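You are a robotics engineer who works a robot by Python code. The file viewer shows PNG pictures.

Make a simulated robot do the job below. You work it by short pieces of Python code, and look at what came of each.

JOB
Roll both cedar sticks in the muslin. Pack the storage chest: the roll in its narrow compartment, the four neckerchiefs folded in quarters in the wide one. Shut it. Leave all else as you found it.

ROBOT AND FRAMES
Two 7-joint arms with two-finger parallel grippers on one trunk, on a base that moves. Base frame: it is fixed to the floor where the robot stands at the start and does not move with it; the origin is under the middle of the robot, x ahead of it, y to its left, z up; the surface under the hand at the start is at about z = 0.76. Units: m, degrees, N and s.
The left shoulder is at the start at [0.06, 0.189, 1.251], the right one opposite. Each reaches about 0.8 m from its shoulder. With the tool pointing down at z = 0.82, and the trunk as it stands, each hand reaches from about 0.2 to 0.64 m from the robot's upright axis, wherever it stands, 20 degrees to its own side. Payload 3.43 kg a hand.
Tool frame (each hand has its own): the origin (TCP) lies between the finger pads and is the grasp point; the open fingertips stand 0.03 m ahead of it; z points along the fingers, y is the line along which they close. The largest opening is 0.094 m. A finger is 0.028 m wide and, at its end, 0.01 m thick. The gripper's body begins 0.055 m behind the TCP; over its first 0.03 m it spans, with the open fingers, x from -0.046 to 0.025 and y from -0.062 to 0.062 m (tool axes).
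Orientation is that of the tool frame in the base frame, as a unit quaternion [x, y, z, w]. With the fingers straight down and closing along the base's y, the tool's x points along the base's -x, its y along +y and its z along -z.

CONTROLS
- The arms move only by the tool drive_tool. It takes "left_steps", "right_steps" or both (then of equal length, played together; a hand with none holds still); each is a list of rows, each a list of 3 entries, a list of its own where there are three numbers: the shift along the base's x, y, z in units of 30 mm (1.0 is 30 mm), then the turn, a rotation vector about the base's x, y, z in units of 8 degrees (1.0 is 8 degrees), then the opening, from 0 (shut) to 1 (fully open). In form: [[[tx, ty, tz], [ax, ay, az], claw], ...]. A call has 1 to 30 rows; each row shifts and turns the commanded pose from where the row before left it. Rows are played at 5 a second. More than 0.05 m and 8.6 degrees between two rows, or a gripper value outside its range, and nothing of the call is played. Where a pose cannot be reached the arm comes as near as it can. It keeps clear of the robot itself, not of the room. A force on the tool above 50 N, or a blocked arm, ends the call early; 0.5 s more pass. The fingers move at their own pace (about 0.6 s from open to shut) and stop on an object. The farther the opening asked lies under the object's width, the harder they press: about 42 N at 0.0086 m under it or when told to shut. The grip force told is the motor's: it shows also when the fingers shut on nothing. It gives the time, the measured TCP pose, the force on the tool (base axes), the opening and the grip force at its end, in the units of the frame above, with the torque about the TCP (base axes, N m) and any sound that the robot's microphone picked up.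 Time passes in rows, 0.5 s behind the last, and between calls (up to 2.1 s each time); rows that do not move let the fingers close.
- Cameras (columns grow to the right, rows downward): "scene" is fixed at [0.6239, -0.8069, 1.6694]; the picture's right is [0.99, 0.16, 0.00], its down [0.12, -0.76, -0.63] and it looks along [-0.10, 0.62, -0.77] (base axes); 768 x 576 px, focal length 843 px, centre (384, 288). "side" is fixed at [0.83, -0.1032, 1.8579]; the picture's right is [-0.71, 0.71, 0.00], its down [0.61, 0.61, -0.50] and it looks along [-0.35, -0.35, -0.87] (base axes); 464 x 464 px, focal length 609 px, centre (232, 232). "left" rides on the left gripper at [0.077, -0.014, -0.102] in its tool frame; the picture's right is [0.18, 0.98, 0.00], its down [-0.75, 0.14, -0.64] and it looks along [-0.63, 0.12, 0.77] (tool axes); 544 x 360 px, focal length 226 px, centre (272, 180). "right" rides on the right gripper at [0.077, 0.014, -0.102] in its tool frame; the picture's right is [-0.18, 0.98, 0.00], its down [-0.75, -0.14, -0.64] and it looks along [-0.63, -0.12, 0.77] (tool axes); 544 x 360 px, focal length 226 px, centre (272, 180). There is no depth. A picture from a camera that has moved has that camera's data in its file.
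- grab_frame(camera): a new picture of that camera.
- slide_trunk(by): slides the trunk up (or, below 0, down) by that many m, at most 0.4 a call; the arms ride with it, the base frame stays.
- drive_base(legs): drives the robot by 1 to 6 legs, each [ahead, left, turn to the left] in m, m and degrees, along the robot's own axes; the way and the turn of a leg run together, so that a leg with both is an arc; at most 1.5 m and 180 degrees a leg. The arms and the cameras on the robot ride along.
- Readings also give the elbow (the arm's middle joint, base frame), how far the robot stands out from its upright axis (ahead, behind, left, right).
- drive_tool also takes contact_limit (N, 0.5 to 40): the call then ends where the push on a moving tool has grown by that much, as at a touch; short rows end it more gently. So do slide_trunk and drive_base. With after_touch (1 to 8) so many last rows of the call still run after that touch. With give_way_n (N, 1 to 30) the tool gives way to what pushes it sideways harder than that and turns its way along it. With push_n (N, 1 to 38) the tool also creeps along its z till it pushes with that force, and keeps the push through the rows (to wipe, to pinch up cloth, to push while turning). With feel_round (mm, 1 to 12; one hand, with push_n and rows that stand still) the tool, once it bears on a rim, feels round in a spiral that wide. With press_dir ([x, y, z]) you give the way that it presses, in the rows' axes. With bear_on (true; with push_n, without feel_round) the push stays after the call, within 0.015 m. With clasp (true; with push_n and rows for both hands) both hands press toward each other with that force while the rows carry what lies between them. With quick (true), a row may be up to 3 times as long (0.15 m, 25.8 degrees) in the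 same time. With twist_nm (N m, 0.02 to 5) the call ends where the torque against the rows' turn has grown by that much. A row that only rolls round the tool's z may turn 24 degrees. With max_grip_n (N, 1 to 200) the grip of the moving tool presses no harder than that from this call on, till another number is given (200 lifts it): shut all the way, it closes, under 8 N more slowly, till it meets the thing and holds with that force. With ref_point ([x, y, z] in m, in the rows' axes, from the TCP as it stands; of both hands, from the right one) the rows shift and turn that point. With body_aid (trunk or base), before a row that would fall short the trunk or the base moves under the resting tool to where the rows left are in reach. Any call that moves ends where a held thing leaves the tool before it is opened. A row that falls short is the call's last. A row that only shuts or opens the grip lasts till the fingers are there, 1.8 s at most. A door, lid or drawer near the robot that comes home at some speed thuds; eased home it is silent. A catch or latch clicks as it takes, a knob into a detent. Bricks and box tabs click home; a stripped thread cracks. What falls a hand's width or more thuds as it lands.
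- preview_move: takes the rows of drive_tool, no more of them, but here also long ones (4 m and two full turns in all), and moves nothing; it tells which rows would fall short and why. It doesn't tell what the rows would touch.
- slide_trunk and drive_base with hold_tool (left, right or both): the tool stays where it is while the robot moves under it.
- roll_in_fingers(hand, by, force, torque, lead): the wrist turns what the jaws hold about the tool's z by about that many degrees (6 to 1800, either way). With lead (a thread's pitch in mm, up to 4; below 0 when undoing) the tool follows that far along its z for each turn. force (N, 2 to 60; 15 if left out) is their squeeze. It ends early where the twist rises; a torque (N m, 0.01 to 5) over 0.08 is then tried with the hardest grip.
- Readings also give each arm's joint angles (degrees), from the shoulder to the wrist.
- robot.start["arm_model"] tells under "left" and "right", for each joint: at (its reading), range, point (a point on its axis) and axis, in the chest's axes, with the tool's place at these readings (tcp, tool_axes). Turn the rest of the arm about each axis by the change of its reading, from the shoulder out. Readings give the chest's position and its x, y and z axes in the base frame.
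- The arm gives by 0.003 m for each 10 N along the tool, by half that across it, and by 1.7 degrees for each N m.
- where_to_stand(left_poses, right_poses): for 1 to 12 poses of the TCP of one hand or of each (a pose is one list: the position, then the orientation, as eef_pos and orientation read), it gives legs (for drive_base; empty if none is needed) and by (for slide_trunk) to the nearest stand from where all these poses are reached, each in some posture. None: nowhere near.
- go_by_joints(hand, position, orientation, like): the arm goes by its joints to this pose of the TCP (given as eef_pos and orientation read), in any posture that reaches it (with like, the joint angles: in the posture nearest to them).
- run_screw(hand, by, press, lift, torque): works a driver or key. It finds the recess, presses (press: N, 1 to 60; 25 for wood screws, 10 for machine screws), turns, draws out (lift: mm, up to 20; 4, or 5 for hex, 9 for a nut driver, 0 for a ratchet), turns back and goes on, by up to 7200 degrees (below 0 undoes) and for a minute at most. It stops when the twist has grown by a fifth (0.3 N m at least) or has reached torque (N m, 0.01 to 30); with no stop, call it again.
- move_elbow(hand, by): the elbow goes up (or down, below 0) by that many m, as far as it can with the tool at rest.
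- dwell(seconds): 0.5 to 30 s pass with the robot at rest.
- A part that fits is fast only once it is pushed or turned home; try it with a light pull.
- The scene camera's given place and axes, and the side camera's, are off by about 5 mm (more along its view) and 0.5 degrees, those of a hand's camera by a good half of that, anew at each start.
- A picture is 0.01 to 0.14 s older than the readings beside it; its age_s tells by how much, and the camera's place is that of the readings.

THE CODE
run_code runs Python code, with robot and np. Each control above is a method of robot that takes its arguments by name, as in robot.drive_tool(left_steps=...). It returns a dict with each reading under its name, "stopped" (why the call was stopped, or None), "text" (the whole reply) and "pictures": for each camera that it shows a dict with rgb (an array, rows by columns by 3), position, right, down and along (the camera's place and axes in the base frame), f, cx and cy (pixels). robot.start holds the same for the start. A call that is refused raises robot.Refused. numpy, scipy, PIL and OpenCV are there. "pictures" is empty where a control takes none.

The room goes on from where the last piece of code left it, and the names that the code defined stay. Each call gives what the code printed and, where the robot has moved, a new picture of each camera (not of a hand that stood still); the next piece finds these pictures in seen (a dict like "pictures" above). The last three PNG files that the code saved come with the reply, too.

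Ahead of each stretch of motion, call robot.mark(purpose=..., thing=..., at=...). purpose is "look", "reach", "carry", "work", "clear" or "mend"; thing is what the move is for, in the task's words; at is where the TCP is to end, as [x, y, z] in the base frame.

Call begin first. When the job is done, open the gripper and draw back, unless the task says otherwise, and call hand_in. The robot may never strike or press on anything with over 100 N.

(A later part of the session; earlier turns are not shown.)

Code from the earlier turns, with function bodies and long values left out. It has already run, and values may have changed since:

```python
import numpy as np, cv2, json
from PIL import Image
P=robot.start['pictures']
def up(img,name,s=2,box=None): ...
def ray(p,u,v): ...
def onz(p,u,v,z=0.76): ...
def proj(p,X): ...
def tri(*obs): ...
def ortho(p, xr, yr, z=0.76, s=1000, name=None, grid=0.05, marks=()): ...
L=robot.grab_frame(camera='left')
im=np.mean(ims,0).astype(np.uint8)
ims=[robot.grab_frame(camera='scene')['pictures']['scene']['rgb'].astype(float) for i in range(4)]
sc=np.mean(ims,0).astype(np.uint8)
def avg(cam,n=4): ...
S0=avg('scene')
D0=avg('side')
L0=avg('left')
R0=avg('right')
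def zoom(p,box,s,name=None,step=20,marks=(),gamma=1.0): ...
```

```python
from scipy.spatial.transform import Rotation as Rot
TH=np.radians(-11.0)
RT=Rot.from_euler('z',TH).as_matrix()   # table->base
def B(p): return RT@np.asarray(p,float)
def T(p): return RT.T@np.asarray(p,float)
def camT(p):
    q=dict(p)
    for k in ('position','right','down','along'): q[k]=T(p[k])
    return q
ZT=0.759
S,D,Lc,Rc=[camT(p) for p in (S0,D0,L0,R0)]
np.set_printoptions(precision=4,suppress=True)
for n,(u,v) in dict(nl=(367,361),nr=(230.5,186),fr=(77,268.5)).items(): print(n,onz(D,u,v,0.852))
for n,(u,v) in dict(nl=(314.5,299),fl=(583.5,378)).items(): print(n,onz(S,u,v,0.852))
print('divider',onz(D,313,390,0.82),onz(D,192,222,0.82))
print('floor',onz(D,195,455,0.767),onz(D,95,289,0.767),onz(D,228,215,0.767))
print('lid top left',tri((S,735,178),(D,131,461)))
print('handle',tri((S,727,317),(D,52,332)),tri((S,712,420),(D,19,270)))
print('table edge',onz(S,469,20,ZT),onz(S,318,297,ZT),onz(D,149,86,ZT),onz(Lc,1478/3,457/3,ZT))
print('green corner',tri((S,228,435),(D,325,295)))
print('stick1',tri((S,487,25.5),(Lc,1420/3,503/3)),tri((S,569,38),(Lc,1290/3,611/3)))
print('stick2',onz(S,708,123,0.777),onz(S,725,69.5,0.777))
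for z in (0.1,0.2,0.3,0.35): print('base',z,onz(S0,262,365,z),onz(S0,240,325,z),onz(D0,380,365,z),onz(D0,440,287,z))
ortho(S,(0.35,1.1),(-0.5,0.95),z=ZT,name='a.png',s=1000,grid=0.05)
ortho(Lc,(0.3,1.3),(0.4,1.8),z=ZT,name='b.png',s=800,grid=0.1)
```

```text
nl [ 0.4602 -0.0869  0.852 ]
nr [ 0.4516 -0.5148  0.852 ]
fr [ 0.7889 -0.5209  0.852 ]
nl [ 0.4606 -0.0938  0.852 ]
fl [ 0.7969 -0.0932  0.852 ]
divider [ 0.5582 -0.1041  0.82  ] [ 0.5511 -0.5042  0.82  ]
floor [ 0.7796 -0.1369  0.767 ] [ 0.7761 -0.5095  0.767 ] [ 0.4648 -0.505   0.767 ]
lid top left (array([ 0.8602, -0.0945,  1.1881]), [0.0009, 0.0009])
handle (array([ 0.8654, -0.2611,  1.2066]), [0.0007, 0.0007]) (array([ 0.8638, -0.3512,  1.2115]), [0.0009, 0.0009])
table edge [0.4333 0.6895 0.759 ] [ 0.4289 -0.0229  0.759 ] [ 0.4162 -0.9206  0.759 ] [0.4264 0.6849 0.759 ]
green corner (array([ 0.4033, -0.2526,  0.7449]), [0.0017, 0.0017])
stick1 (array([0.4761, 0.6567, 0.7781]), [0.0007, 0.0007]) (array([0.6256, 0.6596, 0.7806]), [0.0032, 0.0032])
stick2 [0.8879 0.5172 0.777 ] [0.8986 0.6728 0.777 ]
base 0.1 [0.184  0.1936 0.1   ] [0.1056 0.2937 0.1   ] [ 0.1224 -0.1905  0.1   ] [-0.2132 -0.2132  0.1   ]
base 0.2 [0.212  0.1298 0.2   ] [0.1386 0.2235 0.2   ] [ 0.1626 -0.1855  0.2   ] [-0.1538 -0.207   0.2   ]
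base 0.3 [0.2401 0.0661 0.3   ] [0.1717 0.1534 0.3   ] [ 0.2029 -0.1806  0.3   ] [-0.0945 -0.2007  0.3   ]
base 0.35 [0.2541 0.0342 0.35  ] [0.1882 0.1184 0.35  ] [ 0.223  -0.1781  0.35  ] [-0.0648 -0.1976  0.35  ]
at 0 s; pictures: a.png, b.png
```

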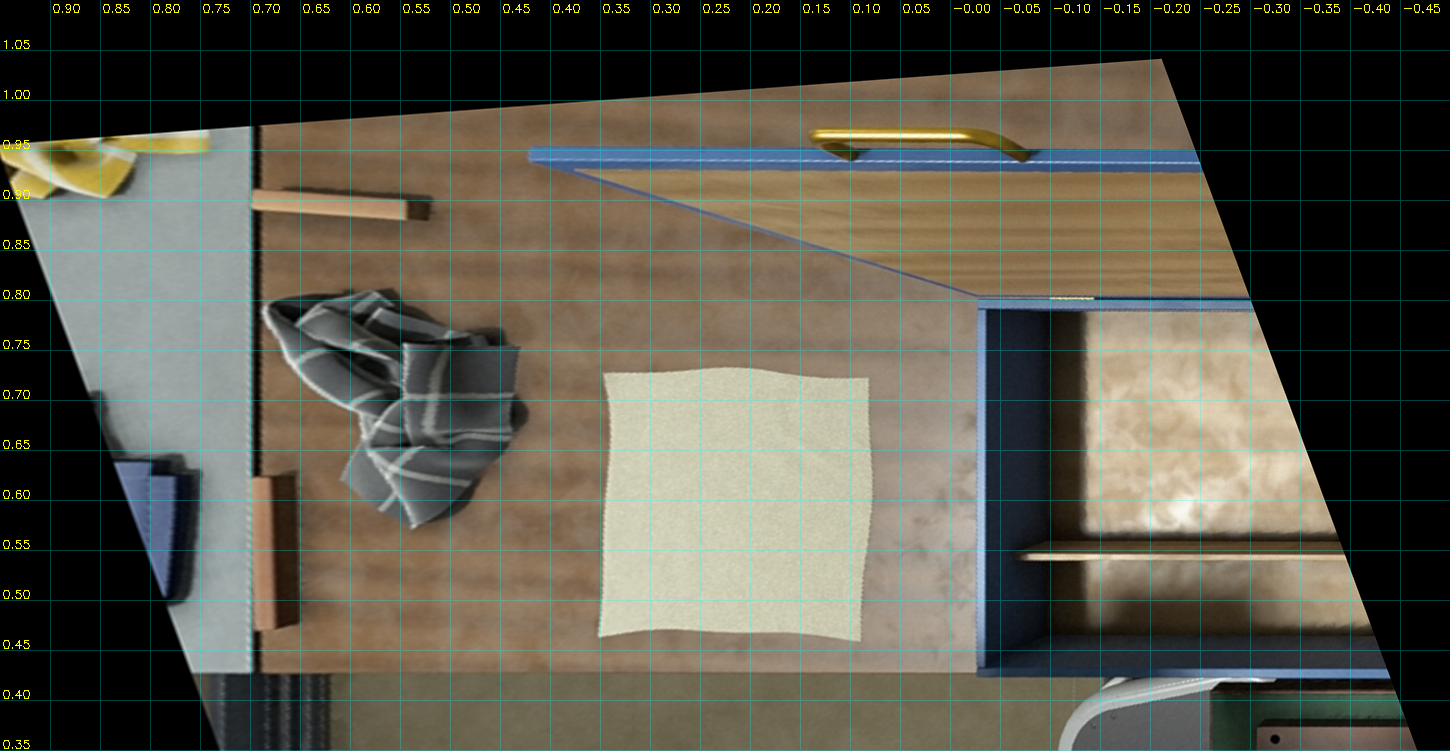

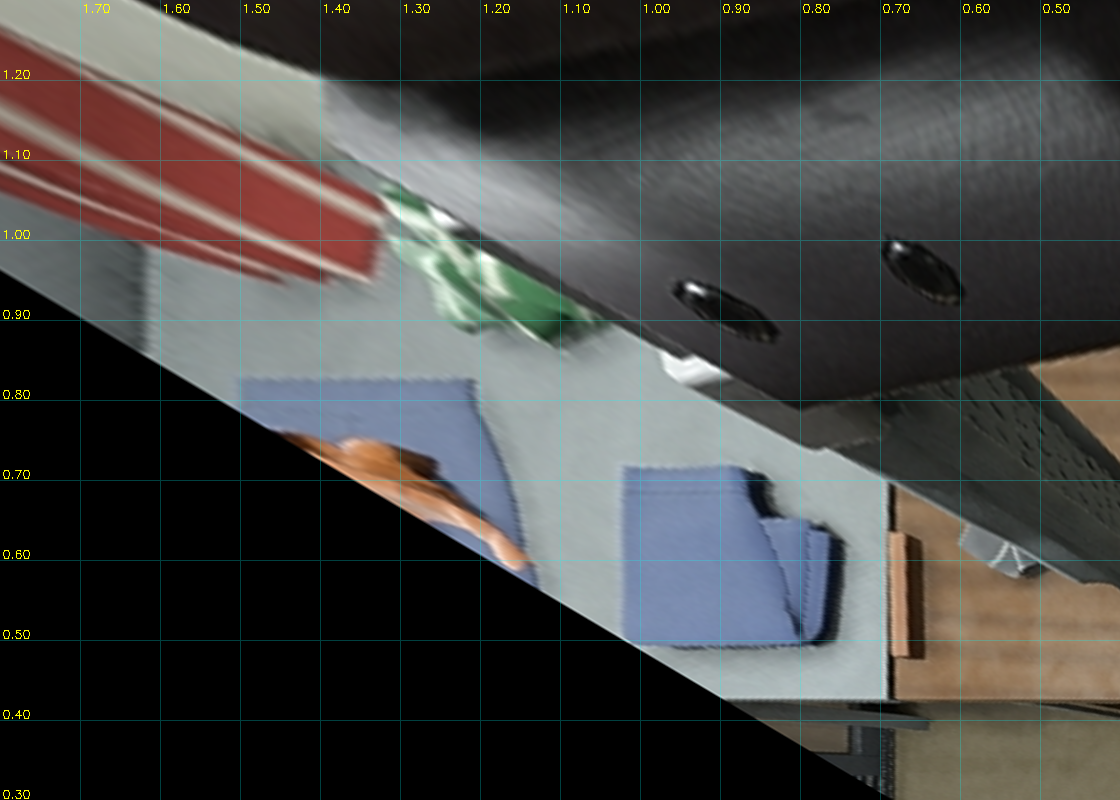

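```python
print('leg foot',onz(Lc,1100/3,240/3,0),onz(Lc,1110/3,225/3,0),onz(Rc,1315/3,148/3,0),onz(Rc,1322/3,132/3,0))
print('leg2 foot',onz(Lc,1155/3,248/3,0),onz(Rc,1378/3,136/3,0))
for z in (0.25,0.3,0.35,0.4):
    print(z,'col',onz(S0,92,388,z),onz(S0,119,333,z),'base',onz(S0,100,312,z),onz(S0,230,324,z),onz(S0,264,365,z),onz(S0,245,430,z),'|',onz(D0,381,368,z),onz(D0,420,315,z),onz(D0,455,286,z),onz(D0,430,450,z))
zoom(L0,(340,50,544,220),6,'a.png',gamma=0.6)
zoom(R0,(240,0,544,110),5,'b.png',gamma=0.5)
zoom(S0,(260,0,520,120),5,'c.png',gamma=0.6)
```

```text
leg foot [0.487  0.6222 0.    ] [0.4597 0.623  0.    ] [0.4908 0.6195 0.    ] [0.4667 0.6197 0.    ]
leg2 foot [0.4619 0.7222 0.    ] [0.4715 0.7184 0.    ]
0.25 col [-0.0925 -0.0096  0.25  ] [-0.0879  0.1277  0.25  ] base [-0.1474  0.1738  0.25  ] [0.1337 0.1876 0.25  ] [0.23   0.0986 0.25  ] [ 0.2315 -0.0522  0.25  ] | [ 0.1874 -0.176   0.25  ] [-0.0122 -0.193   0.25  ] [-0.1576 -0.1749  0.25  ] [0.2684 0.043  0.25  ]
0.3 col [-0.0673 -0.0377  0.3   ] [-0.0628  0.0948  0.3   ] base [-0.1202  0.1393  0.3   ] [0.151  0.1526 0.3   ] [0.2439 0.0667 0.3   ] [ 0.2453 -0.0788  0.3   ] | [ 0.2074 -0.1737  0.3   ] [ 0.014  -0.1902  0.3   ] [-0.1269 -0.1727  0.3   ] [0.2858 0.0385 0.3   ]
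0.35 col [-0.042  -0.0657  0.35  ] [-0.0377  0.0619  0.35  ] base [-0.0931  0.1047  0.35  ] [0.1683 0.1176 0.35  ] [0.2578 0.0348 0.35  ] [ 0.2592 -0.1054  0.35  ] | [ 0.2274 -0.1715  0.35  ] [ 0.0402 -0.1874  0.35  ] [-0.0961 -0.1705  0.35  ] [0.3033 0.0339 0.35  ]
0.4 col [-0.0168 -0.0938  0.4   ] [-0.0127  0.0289  0.4   ] base [-0.0659  0.0702  0.4   ] [0.1855 0.0825 0.4   ] [0.2716 0.0029 0.4   ] [ 0.273 -0.132  0.4  ] | [ 0.2474 -0.1692  0.4   ] [ 0.0664 -0.1846  0.4   ] [-0.0654 -0.1682  0.4   ] [0.3207 0.0294 0.4   ]
at 0 s; pictures: a.png, b.png, c.png
```

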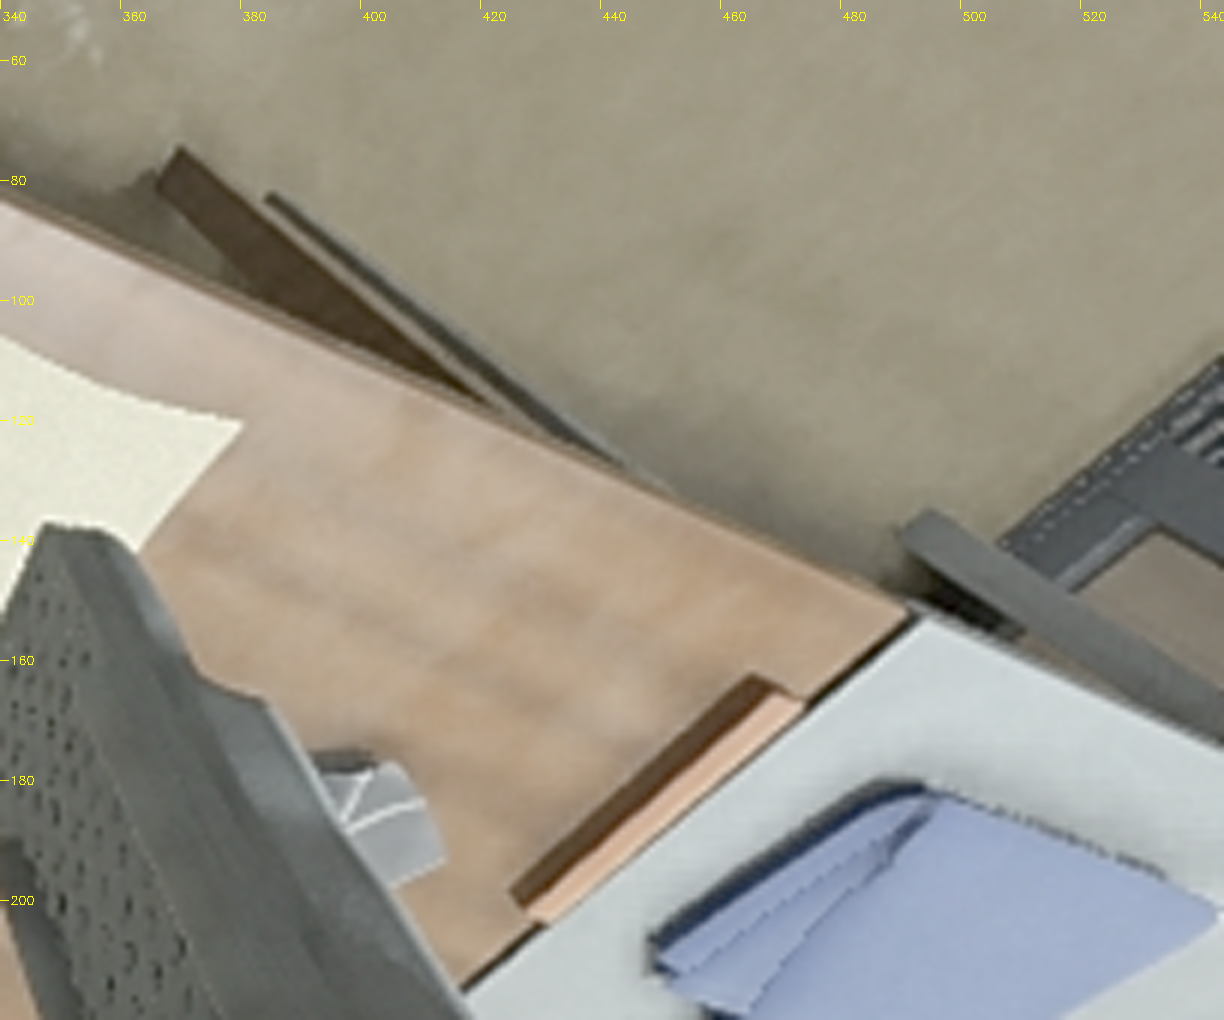

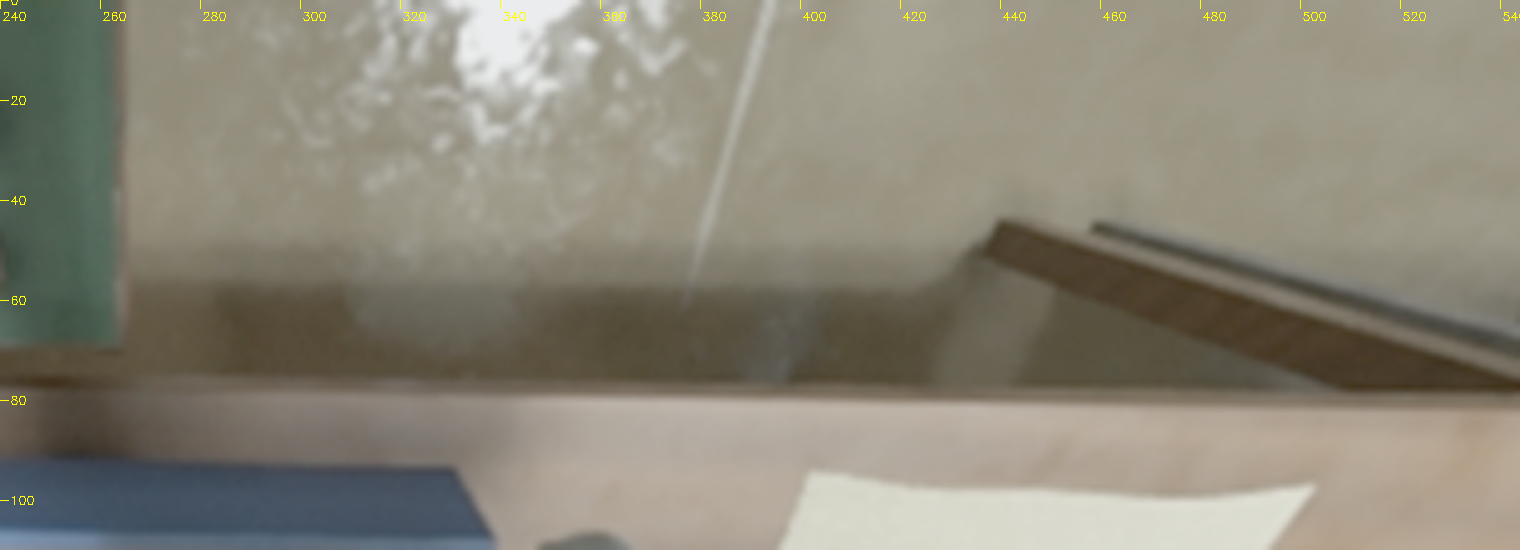

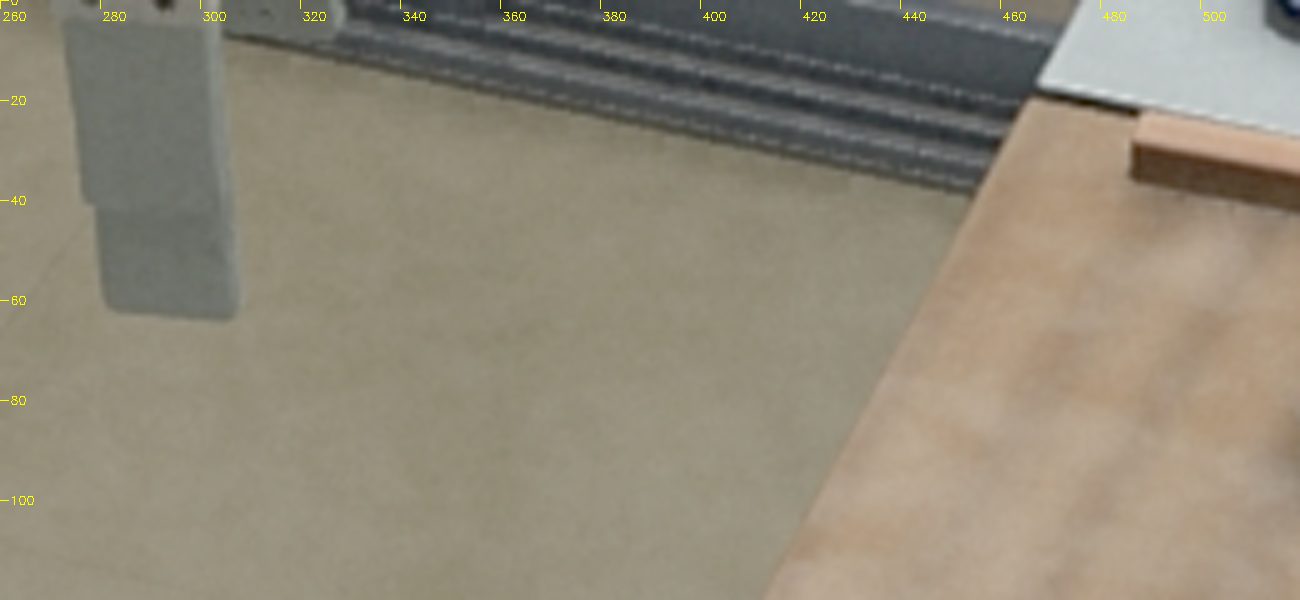

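```python
from scipy.interpolate import PchipInterpolator
from scipy.optimize import least_squares
AM=robot.start['arm_model']
ST={'r':robot.start}
def upd(r):
    if 'left_eef_pos' in r: ST['r']=r
    return r
def pose(h):
    r=ST['r']; return T(r[h+'_eef_pos']), RT.T@Rot.from_quat(r[h+'_orientation']).as_matrix()
def basepose():
    x,y,a=ST['r']['robot x, y, heading']; p=T([x,y,0]); return np.array([p[0],p[1],a-np.degrees(TH)])
RD=np.diag([-1.,1,-1])
def ori(yaw=0,tilt=0,tdir=0):
    # fingers down, turned by yaw; then the fingertips lean by tilt toward compass direction tdir (0=+u, 90=+v)
    a=np.radians(tdir); ax=np.array([np.sin(a),-np.cos(a),0])
    return Rot.from_rotvec(ax*np.radians(tilt)).as_matrix()@Rot.from_euler('z',yaw,degrees=True).as_matrix()@RD
def tcp(tip,R): return np.asarray(tip,float)-0.03*R[:,2]
def tip(h):
    p,R=pose(h); return p+0.03*R[:,2]
def fk(h,q):
    m=AM[h]; R=np.eye(3); t=np.zeros(3); pts=[]
    for i in range(7):
        a=np.array(m['axis'][i]); p=np.array(m['point'][i]); pts.append(R@p+t)
        Ri=Rot.from_rotvec(a/np.linalg.norm(a)*np.radians(q[i]-m['at'][i])).as_matrix()
        t=R@(p-Ri@p)+t; R=R@Ri
    return R@np.array(m['tcp'])+t, R@np.array(m['tool_axes']).T, pts
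def ik(h,p,R,base=None,cz=None,q0=None):
    base=basepose() if base is None else base
    cz=ST['r']['chest position'][2] if cz is None else cz
    Rb=Rot.from_euler('z',base[2],degrees=True).as_matrix()
    pl=Rb.T@(np.asarray(p)-np.array([base[0],base[1],cz])); Rl=Rb.T@R
    rg=np.array(AM[h]['range']); q0=np.array(ST['r'][h+'_joint angles'] if q0 is None else q0,float)
    q0=np.clip(q0,rg[:,0]+1.1,rg[:,1]-1.1)
    def f(q):
        a,b,_=fk(h,q); return np.r_[(a-pl)*1000,Rot.from_matrix(b@Rl.T).as_rotvec()*300,(q-q0)*0.002]
    s=least_squares(f,q0,bounds=(rg[:,0]+1,rg[:,1]-1),max_nfev=60)
    e=f(s.x); return s.x.round(0), round(float(np.linalg.norm(e[:3])),1), round(float(np.degrees(np.linalg.norm(e[3:6])/300)),1)
GR={'left':1.0,'right':1.0}
def plan(left=None,right=None,v=0.18,w=35,ease=True,minrows=1):
    # waypoints (pos,R,opening in m); None keeps the value
    W={}
    for h,l in (('left',left),('right',right)):
        if l is None: continue
        p,R=pose(h); ws=[(p,R,GR[h]*0.094)]
        for x in l:
            x=tuple(x)+(None,)*(3-len(x))
            ws.append(tuple(ws[-1][i] if x[i] is None else (np.asarray(x[i],float)) for i in range(3)))
        W[h]=ws
    n=len(next(iter(W.values())))
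    vs=np.broadcast_to(v,(n-1,))
    dt=[]
    for i in range(n-1):
        d=0.05
        for ws in W.values():
            d=max(d,np.linalg.norm(ws[i+1][0]-ws[i][0])/vs[i],np.degrees(Rot.from_matrix(ws[i+1][1]@ws[i][1].T).magnitude())/w)
        dt.append(d)
    t=np.r_[0,np.cumsum(dt)]
    N=max(minrows,int(np.ceil(t[-1]/0.2)))
    while True:
        if ease and N>=4:
            wt=np.ones(N+1); wt[0]=wt[-1]=0.5
        else: wt=np.ones(N)
        ts=np.r_[0,np.cumsum(wt)]/wt.sum()*t[-1]
        out={};ok=True
        for h,ws in W.items():
            ps=PchipInterpolator(t,np.array([x[0] for x in ws]))(ts) if n>2 else ws[0][0]+np.outer(ts/t[-1],ws[1][0]-ws[0][0])
            gs=np.interp(ts,t,[float(x[2]) for x in ws])
            Rs=[]
            for tt in ts:
                i=min(np.searchsorted(t,tt,side='right')-1,n-2); f=(tt-t[i])/dt[i]
                Rs.append(Rot.from_rotvec(Rot.from_matrix(ws[i+1][1]@ws[i][1].T).as_rotvec()*f).as_matrix()@ws[i][1])
            rows=[]
            for k in range(1,len(ts)):
                d=B(ps[k]-ps[k-1]); a=np.degrees(B(Rot.from_matrix(Rs[k]@Rs[k-1].T).as_rotvec()))
                if np.linalg.norm(d)>0.049 or np.linalg.norm(a)>8.5: ok=False
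                rows.append([(d/0.03).tolist(),(a/8).tolist(),float(np.clip(gs[k]/0.094,0,1))])
            out[h+'_steps']=rows
        if ok: return out
        N+=1
def brief(r=None):
    r=r or ST['r']
    for h in ('left','right'):
        print(' ',h[0],'tip',tip(h),'z',pose(h)[1][:,2].round(2),'y',pose(h)[1][:,1].round(2),'w',r[h+'_width'],'g',r[h+'_grip_force'],'F',T(r[h+'_force']).round(1),'q',np.round(r[h+'_joint angles']).astype(int).tolist())
    print('  t',r['time'],'base',basepose().round(3),'cz',r['chest position'][2],'stopped:',r['stopped'])
    ex=[l for l in r['text'].split('\n') if not any(l.startswith(k) for k in ('time','left_','right_','trunk travel','robot x','stands out','chest '))]
    if ex: print('  >>',' | '.join(ex))
def play(rows,**kw):
    n=len(next(iter(rows.values()))); k=int(np.ceil(n/30)); m=int(np.ceil(n/k))
    for i in range(0,n,m):
        part={a:b[i:i+m] for a,b in rows.items()}
        r=upd(robot.drive_tool(**part,**kw))
        for a,b in part.items(): GR[a[:-6]]=b[-1][2]
        if r['stopped']: break
    return r
def go(left=None,right=None,v=0.18,w=35,ease=True,minrows=1,show=True,**kw):
    r=play(plan(left,right,v,w,ease,minrows),**kw)
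    if show or r['stopped']: brief(r)
    return r
def pv(left=None,right=None,v=0.18,w=35):
    rows=plan(left,right,v,w); n=len(next(iter(rows.values())))
    if n>30:
        k=int(np.ceil(n/30)); new={}
        for a,b in rows.items():
            new[a]=[]
            for i in range(0,n,k):
                c=b[i:i+k]; R=Rot.identity()
                for x in c: R=Rot.from_rotvec(np.radians(np.array(x[1])*8))*R
                new[a].append([np.sum([x[0] for x in c],0).tolist(),(np.degrees(R.as_rotvec())/8).tolist(),c[-1][2]])
        rows=new
    print(n,'rows:',robot.preview_move(**rows)['text'])
def grip(left=None,right=None,n=1,show=True,**kw):
    rows={h+'_steps':[[[0,0,0],[0,0,0],float(np.clip(g/0.094,0,1))]]*n for h,g in (('left',left),('right',right)) if g is not None}
    r=play(rows,**kw)
    if show or r['stopped']: brief(r)
    return r
def mark(purpose,thing,at): robot.mark(purpose=purpose,thing=thing,at=[float(x) for x in B(at)])
def legs_to(*tg):
    b=basepose(); legs=[]
    for t in tg:
        a=np.radians(b[2]); d=np.array(t[:2])-b[:2]; dl=np.array([[np.cos(a),np.sin(a)],[-np.sin(a),np.cos(a)]])@d
        legs.append([float(dl[0]),float(dl[1]),float(t[2]-b[2])]); b=np.array(t,float)
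    return legs
def cam(c,n=3): return camT(avg(c,n))
print(basepose(),pose('left'),fk('left',AM['left']['at'])[:2])
for base in ([0.27,0.33,0],[0.30,0.35,0],[0.27,0.25,0],[0.22,0.22,0]):
    print(base)
    print(' L stick2',ik('left',[0.893,0.593,0.793],ori(90),base),ik('left',[0.893,0.593,0.90],ori(90),base))
    print(' R stick1',ik('right',[0.55,0.66,0.793],ori(0),base),' L',ik('left',[0.55,0.66,0.793],ori(0),base))
    print(' place',ik('left',[0.54,0.217,0.793],ori(90),base),ik('left',[0.54,0.217,0.793],ori(-90),base),ik('right',[0.54,0.217,0.793],ori(90),base))
    print(' edge',ik('left',[0.465,0.30,0.79],ori(-90),base),ik('right',[0.465,0.13,0.79],ori(90),base))
    print(' chest',ik('right',[0.51,-0.3,0.81],ori(90),base),ik('right',[0.51,-0.3,0.81],ori(-90),base),ik('right',[0.67,-0.4,0.81],ori(-90),base))
```

```text
[-0.0015  0.0013 11.    ] (array([0.4111, 0.0482, 1.1646]), array([[-0.9812, -0.1928, -0.002 ],
       [-0.1928,  0.9812, -0.0004],
       [ 0.002 ,  0.    , -1.    ]])) (array([ 0.4106, -0.0292, -0.0849]), array([[-1.    , -0.0009, -0.0007],
       [-0.0009,  1.    , -0.001 ],
       [ 0.0007, -0.001 , -1.    ]]))
[0.27, 0.33, 0]
 L stick2 (array([  7., 113., -12.,  23.,  -0.,  54.,  83.]), 20.4, 2.6) (array([  7.,  93., -12.,  44.,  -0.,  54.,  83.]), 4.0, 0.8)
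 R stick1 (array([-67., 113., -12.,  23.,   0.,  54.,  67.]), 16.7, 2.2)  L (array([ 32.,  63.,  35.,  97.,   0., -14., -33.]), 0.0, 0.0)
 place (array([-55.,  72.,  18.,  84.,   0.,   5., 145.]), 0.0, 0.0) (array([-55.,  71.,  20.,  83.,   0.,   6., -35.]), 0.0, 0.0) (array([-20.,  58.,  46.,  96.,  -0., -19., -70.]), 0.0, 0.0)
 edge (array([-58.,  63.,  35.,  96.,  -0., -15., -32.]), 0.0, 0.0) (array([  5.,  50.,  69.,  91.,  -0., -30., -95.]), 0.0, 0.0)
 chest (array([  68.,   83.,    7.,   61.,   -0.,   29., -158.]), 0.0, 0.0) (array([68., 83.,  7., 61., -0., 29., 22.]), 0.0, 0.0) (array([ 58., 111., -12.,  20.,  -0.,  54.,  32.]), 64.6, 7.4)
[0.3, 0.35, 0]
 L stick2 (array([  6., 112., -12.,  26.,  -0.,  54.,  84.]), 0.2, 0.0) (array([ 6., 81., -2., 55., -0., 46., 84.]), 0.0, 0.0)
 R stick1 (array([-69., 108.,  -8.,  30.,   0.,  51.,  69.]), 0.0, 0.0)  L (array([ 32.,  61.,  40.,  99.,   0., -20., -32.]), 0.0, 0.0)
 place (array([-61.,  72.,  18.,  84.,   0.,   6., 151.]), 0.0, 0.0) (array([-61.,  72.,  20.,  83.,   0.,   6., -29.]), 0.0, 0.0) (array([-17.,  56.,  53.,  96.,  -0., -25., -73.]), 0.0, 0.0)
 edge (array([-66.,  63.,  35.,  96.,  -0., -14., -24.]), 0.0, 0.0) (array([  17.,   54.,   68.,   95.,   -0.,  -37., -107.]), 0.0, 0.0)
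 chest (array([  72.,   85.,    5.,   58.,   -0.,   31., -162.]), 0.0, 0.0) (array([72., 85.,  5., 58., -0., 31., 18.]), 0.0, 0.0) (array([ 61., 111., -12.,  20.,  -0.,  54.,  29.]), 66.0, 7.6)
[0.27, 0.25, 0]
 L stick2 (array([ 15., 113., -12.,  21.,  -0.,  54.,  75.]), 30.9, 3.8) (array([ 15.,  94., -12.,  42.,  -0.,  54.,  75.]), 11.7, 2.3)
 R stick1 (array([-70., 113., -12.,  20.,   0.,  52.,  70.]), 67.5, 7.6)  L (array([ 45.,  67.,  26.,  92.,   1.,  -5., -46.]), 0.0, 0.0)
 place (array([-47.,  54.,  51.,  74.,  52.,   0.,  84.]), 0.0, 0.0) (array([-47.,  66.,  29.,  92.,  -0.,  -6., -43.]), 0.0, 0.0) (array([-36.,  60.,  40.,  93.,  -0., -13., -53.]), 0.0, 0.0)
 edge (array([-46.,  60.,  45., 100.,  -0., -26., -44.]), 0.0, 0.0) (array([-27.,  55.,  60.,  96.,  -0., -31., -63.]), 0.0, 0.0)
 chest (array([  63.,   71.,   18.,   78.,   -0.,   13., -153.]), 0.0, 0.0) (array([63., 71., 18., 78., -0., 13., 27.]), 0.0, 0.0) (array([ 54., 110., -12.,  26.,  -0.,  54.,  36.]), 19.3, 2.7)
[0.22, 0.22, 0]
 L stick2 (array([ 17., 113., -12.,  20.,  -0.,  52.,  73.]), 69.7, 7.8) (array([ 17.,  98., -12.,  34.,  -0.,  54.,  73.]), 43.1, 7.2)
 R stick1 (array([-67., 112., -12.,  20.,   0.,  50.,  67.]), 100.1, 11.0)  L (array([ 43.,  72.,  19.,  84.,  -1.,   5., -42.]), 0.0, 0.0)
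 place (array([-36.,  61.,  38.,  81.,  47.,  -0.,  79.]), 0.0, 0.0) (array([-36.,  61.,  38.,  81., -43.,   0., -11.]), 0.0, 0.0) (array([-35.,  60.,  41.,  80., -13.,  -0., -41.]), 0.0, 0.0)
 edge (array([-31.,  61.,  42.,  99.,   0., -22., -60.]), 0.0, 0.0) (array([-28.,  58.,  49.,  95.,  -0., -21., -62.]), 0.0, 0.0)
 chest (array([  55.,   71.,   18.,   78.,   -0.,   13., -145.]), 0.0, 0.0) (array([55., 71., 18., 78., -0., 13., 35.]), 0.0, 0.0) (array([ 48., 110., -12.,  25.,  -0.,  54.,  42.]), 24.7, 3.3)
at 0 s; pictures: none, as the robot has not moved
```

```python
for cz in (1.25,1.19):
  for tl in (0,6,10): print(cz,tl,ik('left',tcp([0.893,0.59,0.763],ori(90,tl)),ori(90,tl),[0.29,0.31,0],cz))
mark('reach','cedar sticks',[0.70,0.28,1.165])
r=upd(robot.drive_base(legs=legs_to([0.29,0.31,0]))); brief()
print(r['stands out'])
```

```text
1.25 0 (array([  9., 113., -12.,  25.,  -0.,  54.,  81.]), 9.1, 1.2)
1.25 6 (array([ 10., 104.,  -6.,  36.,   1.,  41.,  79.]), 0.0, 0.0)
1.25 10 (array([10., 97., -2., 45.,  3., 30., 77.]), 0.0, 0.0)
1.19 0 (array([ 9., 97., -7., 38., -0., 52., 81.]), 0.0, 0.0)
1.19 6 (array([10., 88., -1., 51.,  2., 36., 79.]), 0.0, 0.0)
1.19 10 (array([10., 84.,  1., 58.,  4., 28., 77.]), 0.0, 0.0)
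  l tip [0.7296 0.2451 1.1355] z [-0.  0. -1.] y [-0.  1.  0.] w 0.0941 g 0.0 F [0.2 0.  0.2] q [-32, 28, 2, 99, 0, 51, 32]
  r tip [ 0.6052 -0.0263  1.2084] z [ 0.01 -0.   -1.  ] y [-0.01  1.   -0.  ] w 0.0941 g 0.0 F [ 0.1 -0.1  0. ] q [26, -9, 8, 125, 0, 55, -26]
  t 2.8 base [0.32  0.277 0.1  ] cz 1.2508 stopped: None
[0.46, 0.26, 0.28, 0.36]
at 3 s; pictures: scene, right, left, side
```

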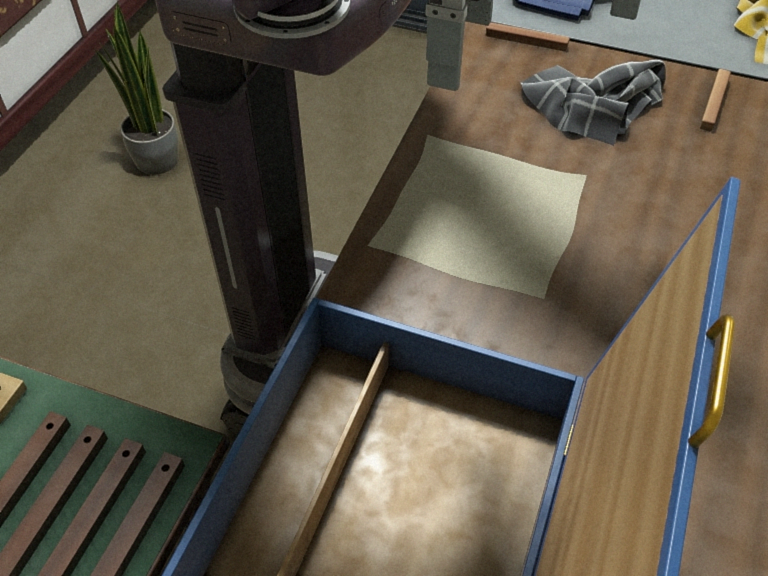

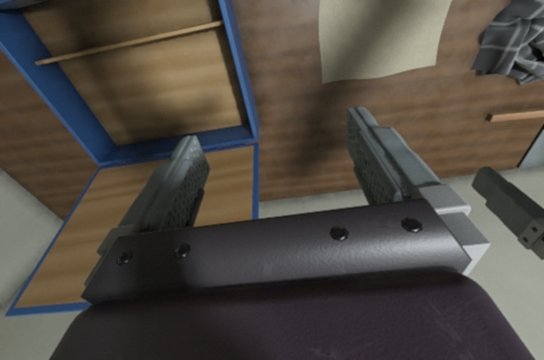

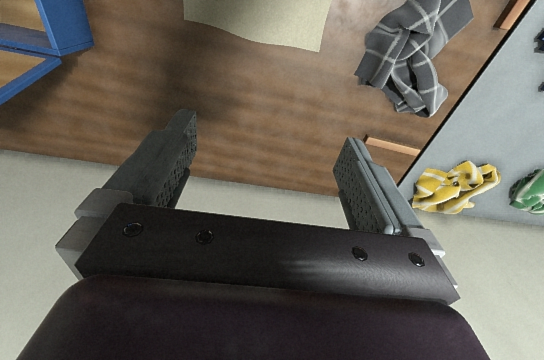

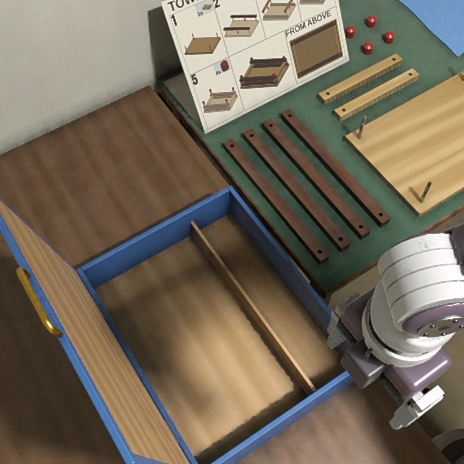

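```python
def legs_to(*tg):
    b=basepose(); legs=[]
    for t in tg:
        da=np.radians(t[2]-b[2]); a=np.radians(b[2])+da/2; d=np.array(t[:2])-b[:2]
        dl=np.array([[np.cos(a),np.sin(a)],[-np.sin(a),np.cos(a)]])@d/np.sinc(da/2/np.pi)
        legs.append([float(dl[0]),float(dl[1]),float(t[2]-b[2])]); b=np.array(t,float)
    return legs
L1=cam('left'); R1=cam('right')
print('back edge',onz(L1,100,164,ZT),onz(L1,300,192,ZT),onz(L1,500,221,ZT))
print(ik('left',[0.893,0.585,0.793],ori(90)), ik('left',[0.85,0.56,1.05],ori(88,15,45)))
wp=[([0.85,0.56,1.05],ori(85,15,45),0.06)]
pv(left=wp)
mark('reach','far cedar stick',[0.893,0.59,0.793])
go(left=wp)
L2=cam('left')
up(L2['rgb'][::-1,::-1],'a.png',3)
ortho(L1,(0.5,1.15),(0.2,1.3),z=ZT,name='b.png',s=1200,grid=0.05)
```

```text
back edge [ 1.1007 -0.1675  0.759 ] [1.1006 0.4036 0.759 ] [1.1051 1.1216 0.759 ]
(array([ 13., 104.,  -6.,  36.,  -0.,  47.,  77.]), 0.0, 0.0) (array([  7.,  39.,  14.,  90., -21.,  27.,  99.]), 0.0, 0.0)
14 rows: every row is in reach
  l tip [0.857  0.5679 1.0199] z [ 0.18  0.18 -0.97] y [-0.98  0.1  -0.16] w 0.0609 g 0.1 F [-0.  -0.3 -0.4] q [8, 40, 12, 91, -20, 26, 95]
  r tip [ 0.6071 -0.0241  1.2082] z [ 0.   -0.01 -1.  ] y [-0.01  1.   -0.01] w 0.0941 g 0.0 F [-0.1  0.2  0. ] q [26, -9, 8, 125, 0, 55, -27]
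  t 6.0 base [0.32  0.277 0.1  ] cz 1.2508 stopped: None
  >> left joints allow a turn about the tool's z of: [260.0, -80.0]
at 6 s; pictures: scene, left, side, a.png, b.png
```

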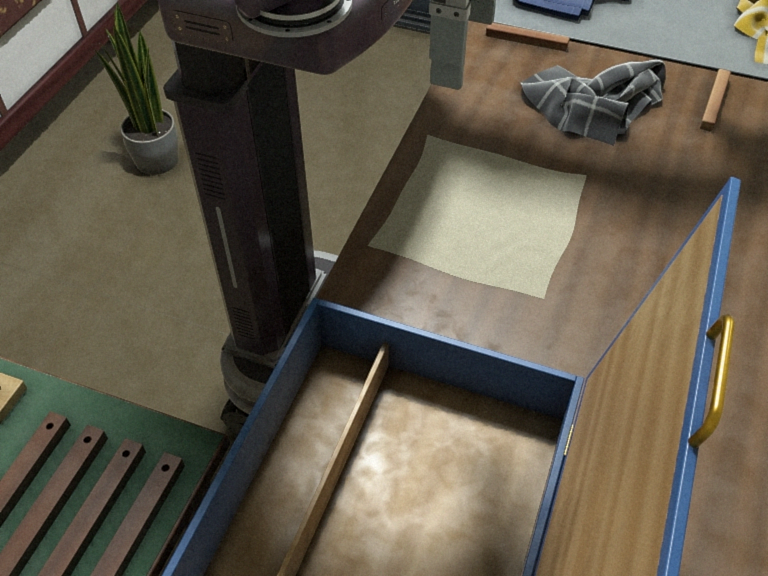

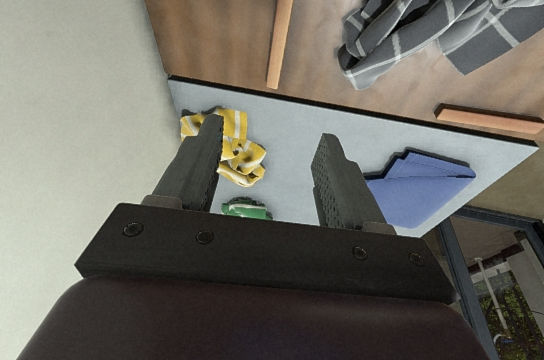

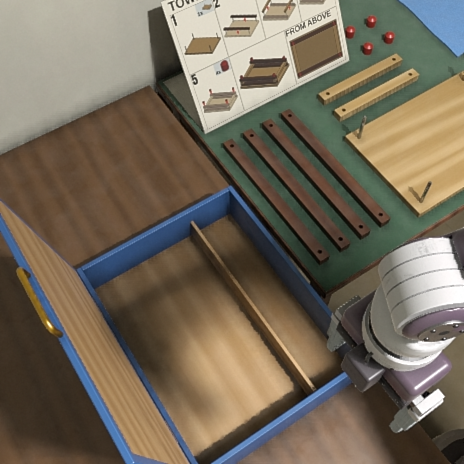

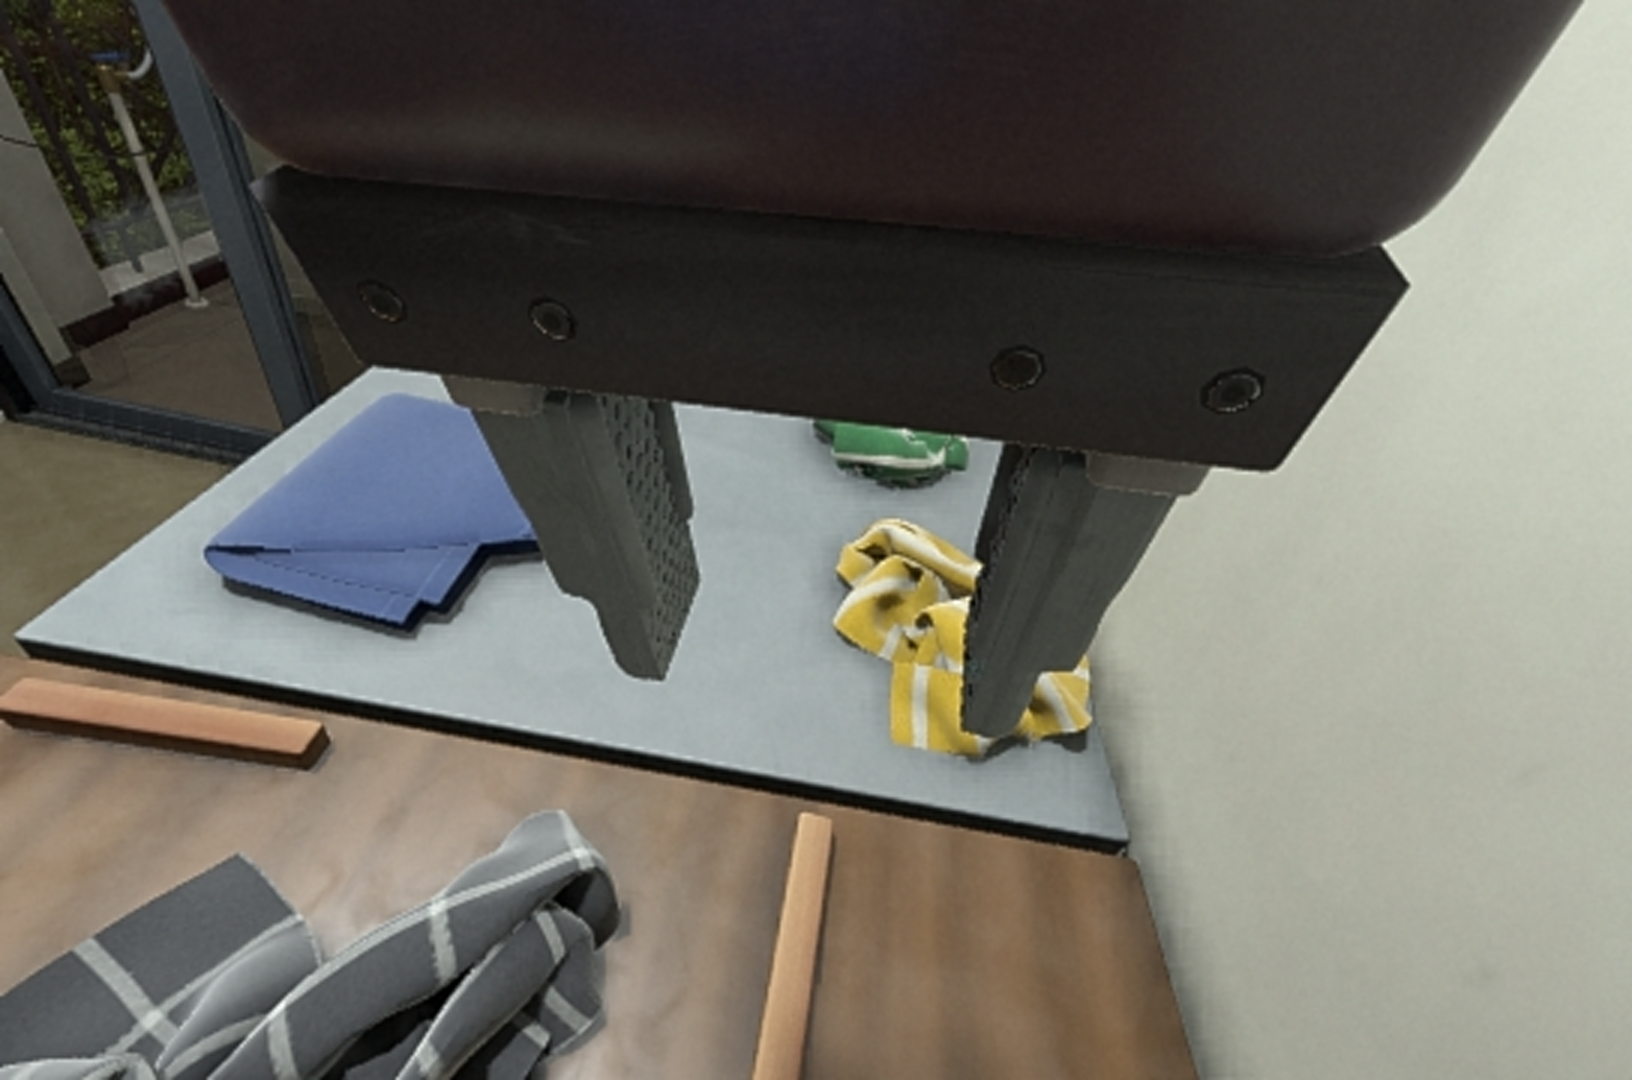

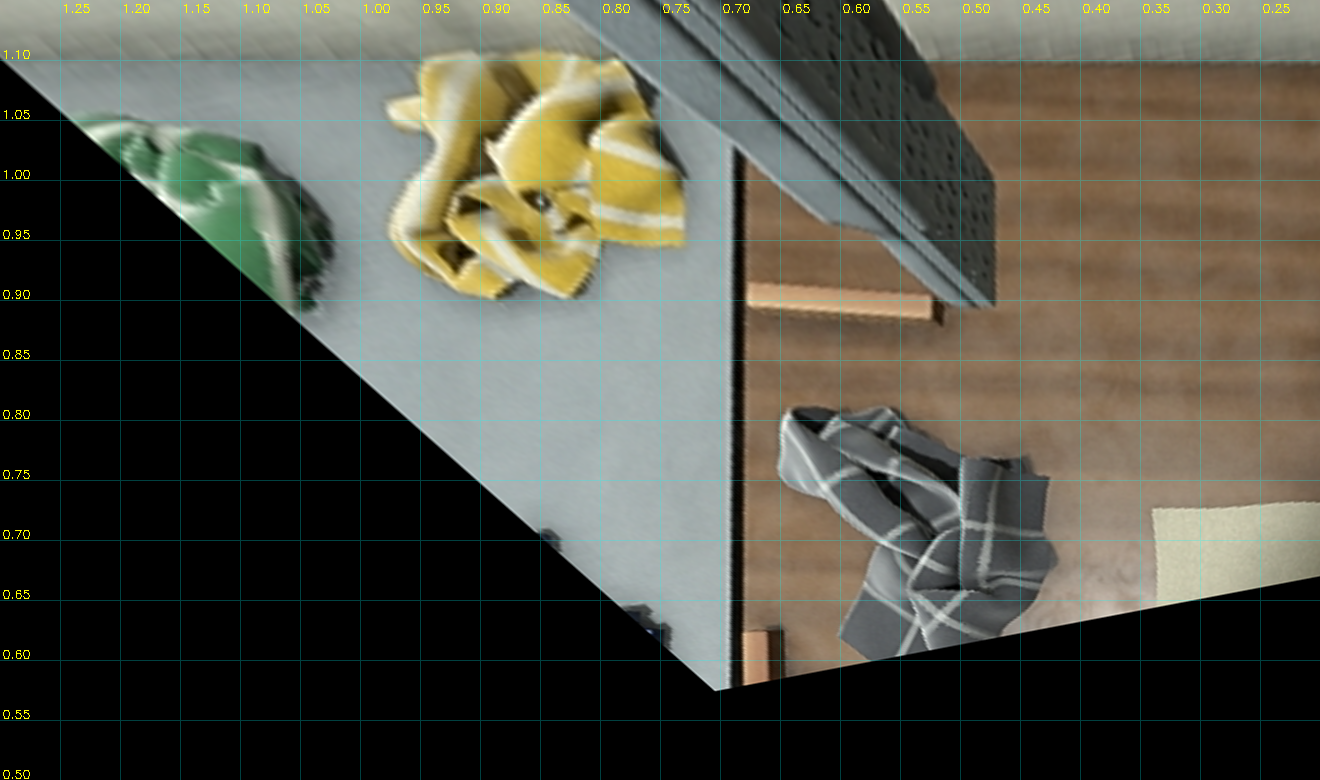

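```python
def fl(u,v,s=3): return 544-u/s,360-v/s
zoom(S,(680,55,760,140),10,'a.png',step=10)
ortho(L2,(0.44,0.96),(0.48,0.72),z=0.775,name='b.png',s=2200,grid=0.02)
print(onz(L2,*fl(303,750),0.775),onz(L2,*fl(325,722),0.775),onz(L2,*fl(310,768),ZT),onz(L2,*fl(330,741),ZT))
print(tri((L2,*fl(303,750)),(S,567,43)),tri((L2,*fl(815,816)),(S,724,69.5)))
```

```text
[0.6268 0.6478 0.775 ] [0.6272 0.6652 0.775 ] [0.6266 0.6468 0.759 ] [0.6268 0.6635 0.759 ]
(array([0.6275, 0.6465, 0.7804]), [0.0023, 0.0023]) (array([0.8958, 0.6529, 0.7899]), [0.0007, 0.0007])
at 6 s; pictures: a.png, b.png
```

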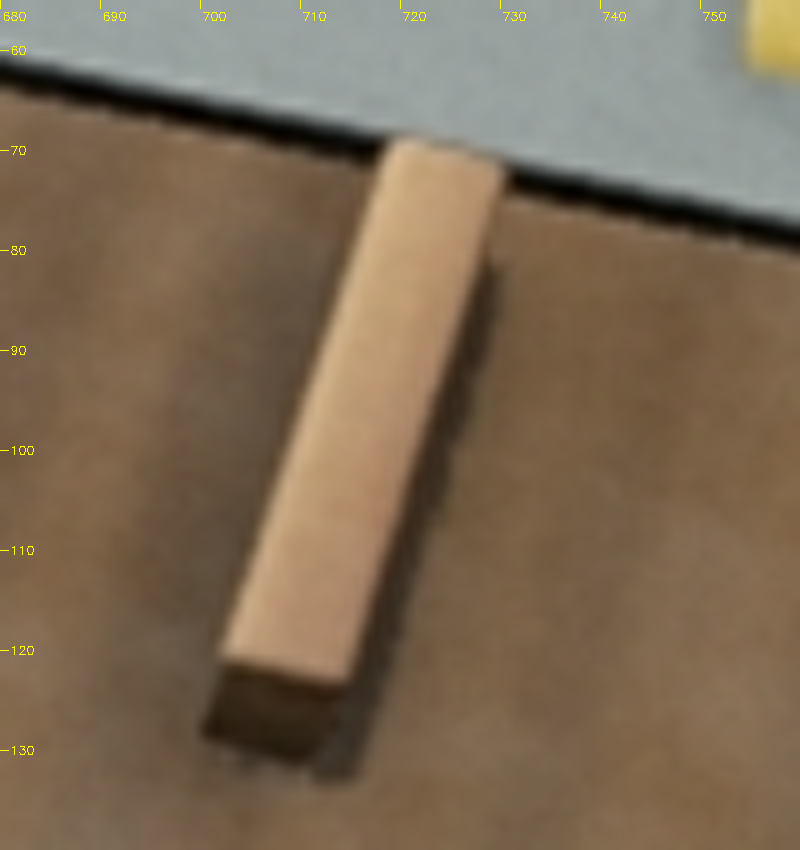

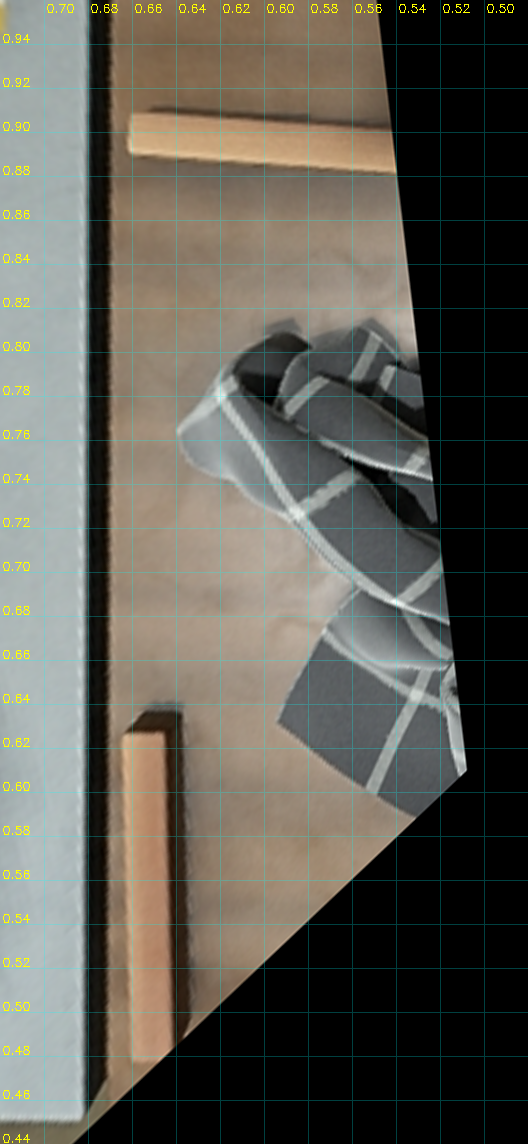

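```python
print('grey corner',tri((L2,*fl(15,637)),(S,467,17.2),(Lc,1483/3,460/3)))
R=ori(85.8)
go(left=[([0.892,0.585,0.86],R,0.045),([0.893,0.586,0.796],R,0.045)],v=[0.18,0.1])
grip(left=0.008)
```

```text
grey corner (array([0.4279, 0.6964, 0.7559]), [0.003, 0.0031, 0.0004])
  l tip [0.8924 0.5856 0.767 ] z [ 0.  0. -1.] y [-1.    0.07 -0.  ] w 0.0449 g 0.0 F [-0.   0.1  0.1] q [13, 99, -1, 36, 0, 45, 73]
  r tip [ 0.6069 -0.0239  1.2083] z [ 0.   -0.01 -1.  ] y [-0.01  1.   -0.01] w 0.0941 g 0.1 F [-0.1 -0.   0.1] q [26, -9, 8, 125, 0, 55, -27]
  t 9.2 base [0.32  0.277 0.1  ] cz 1.2508 stopped: None
  >> left joints allow a turn about the tool's z of: [240.0, -100.0]
  l tip [0.8924 0.5854 0.7666] z [ 0.  0. -1.] y [-1.    0.07  0.  ] w 0.0187 g 41.7 F [0. 0. 0.] q [13, 99, -1, 36, 0, 46, 73]
  r tip [ 0.607  -0.0239  1.2082] z [ 0.   -0.01 -1.  ] y [-0.01  1.   -0.01] w 0.0941 g 0.3 F [-0.1  0.1  0. ] q [26, -9, 8, 125, 0, 55, -27]
  t 9.7 base [0.32  0.277 0.1  ] cz 1.2508 stopped: None
  >> left joints allow a turn about the tool's z of: [240.0, -100.0]
at 10 s; pictures: scene, left, side
```

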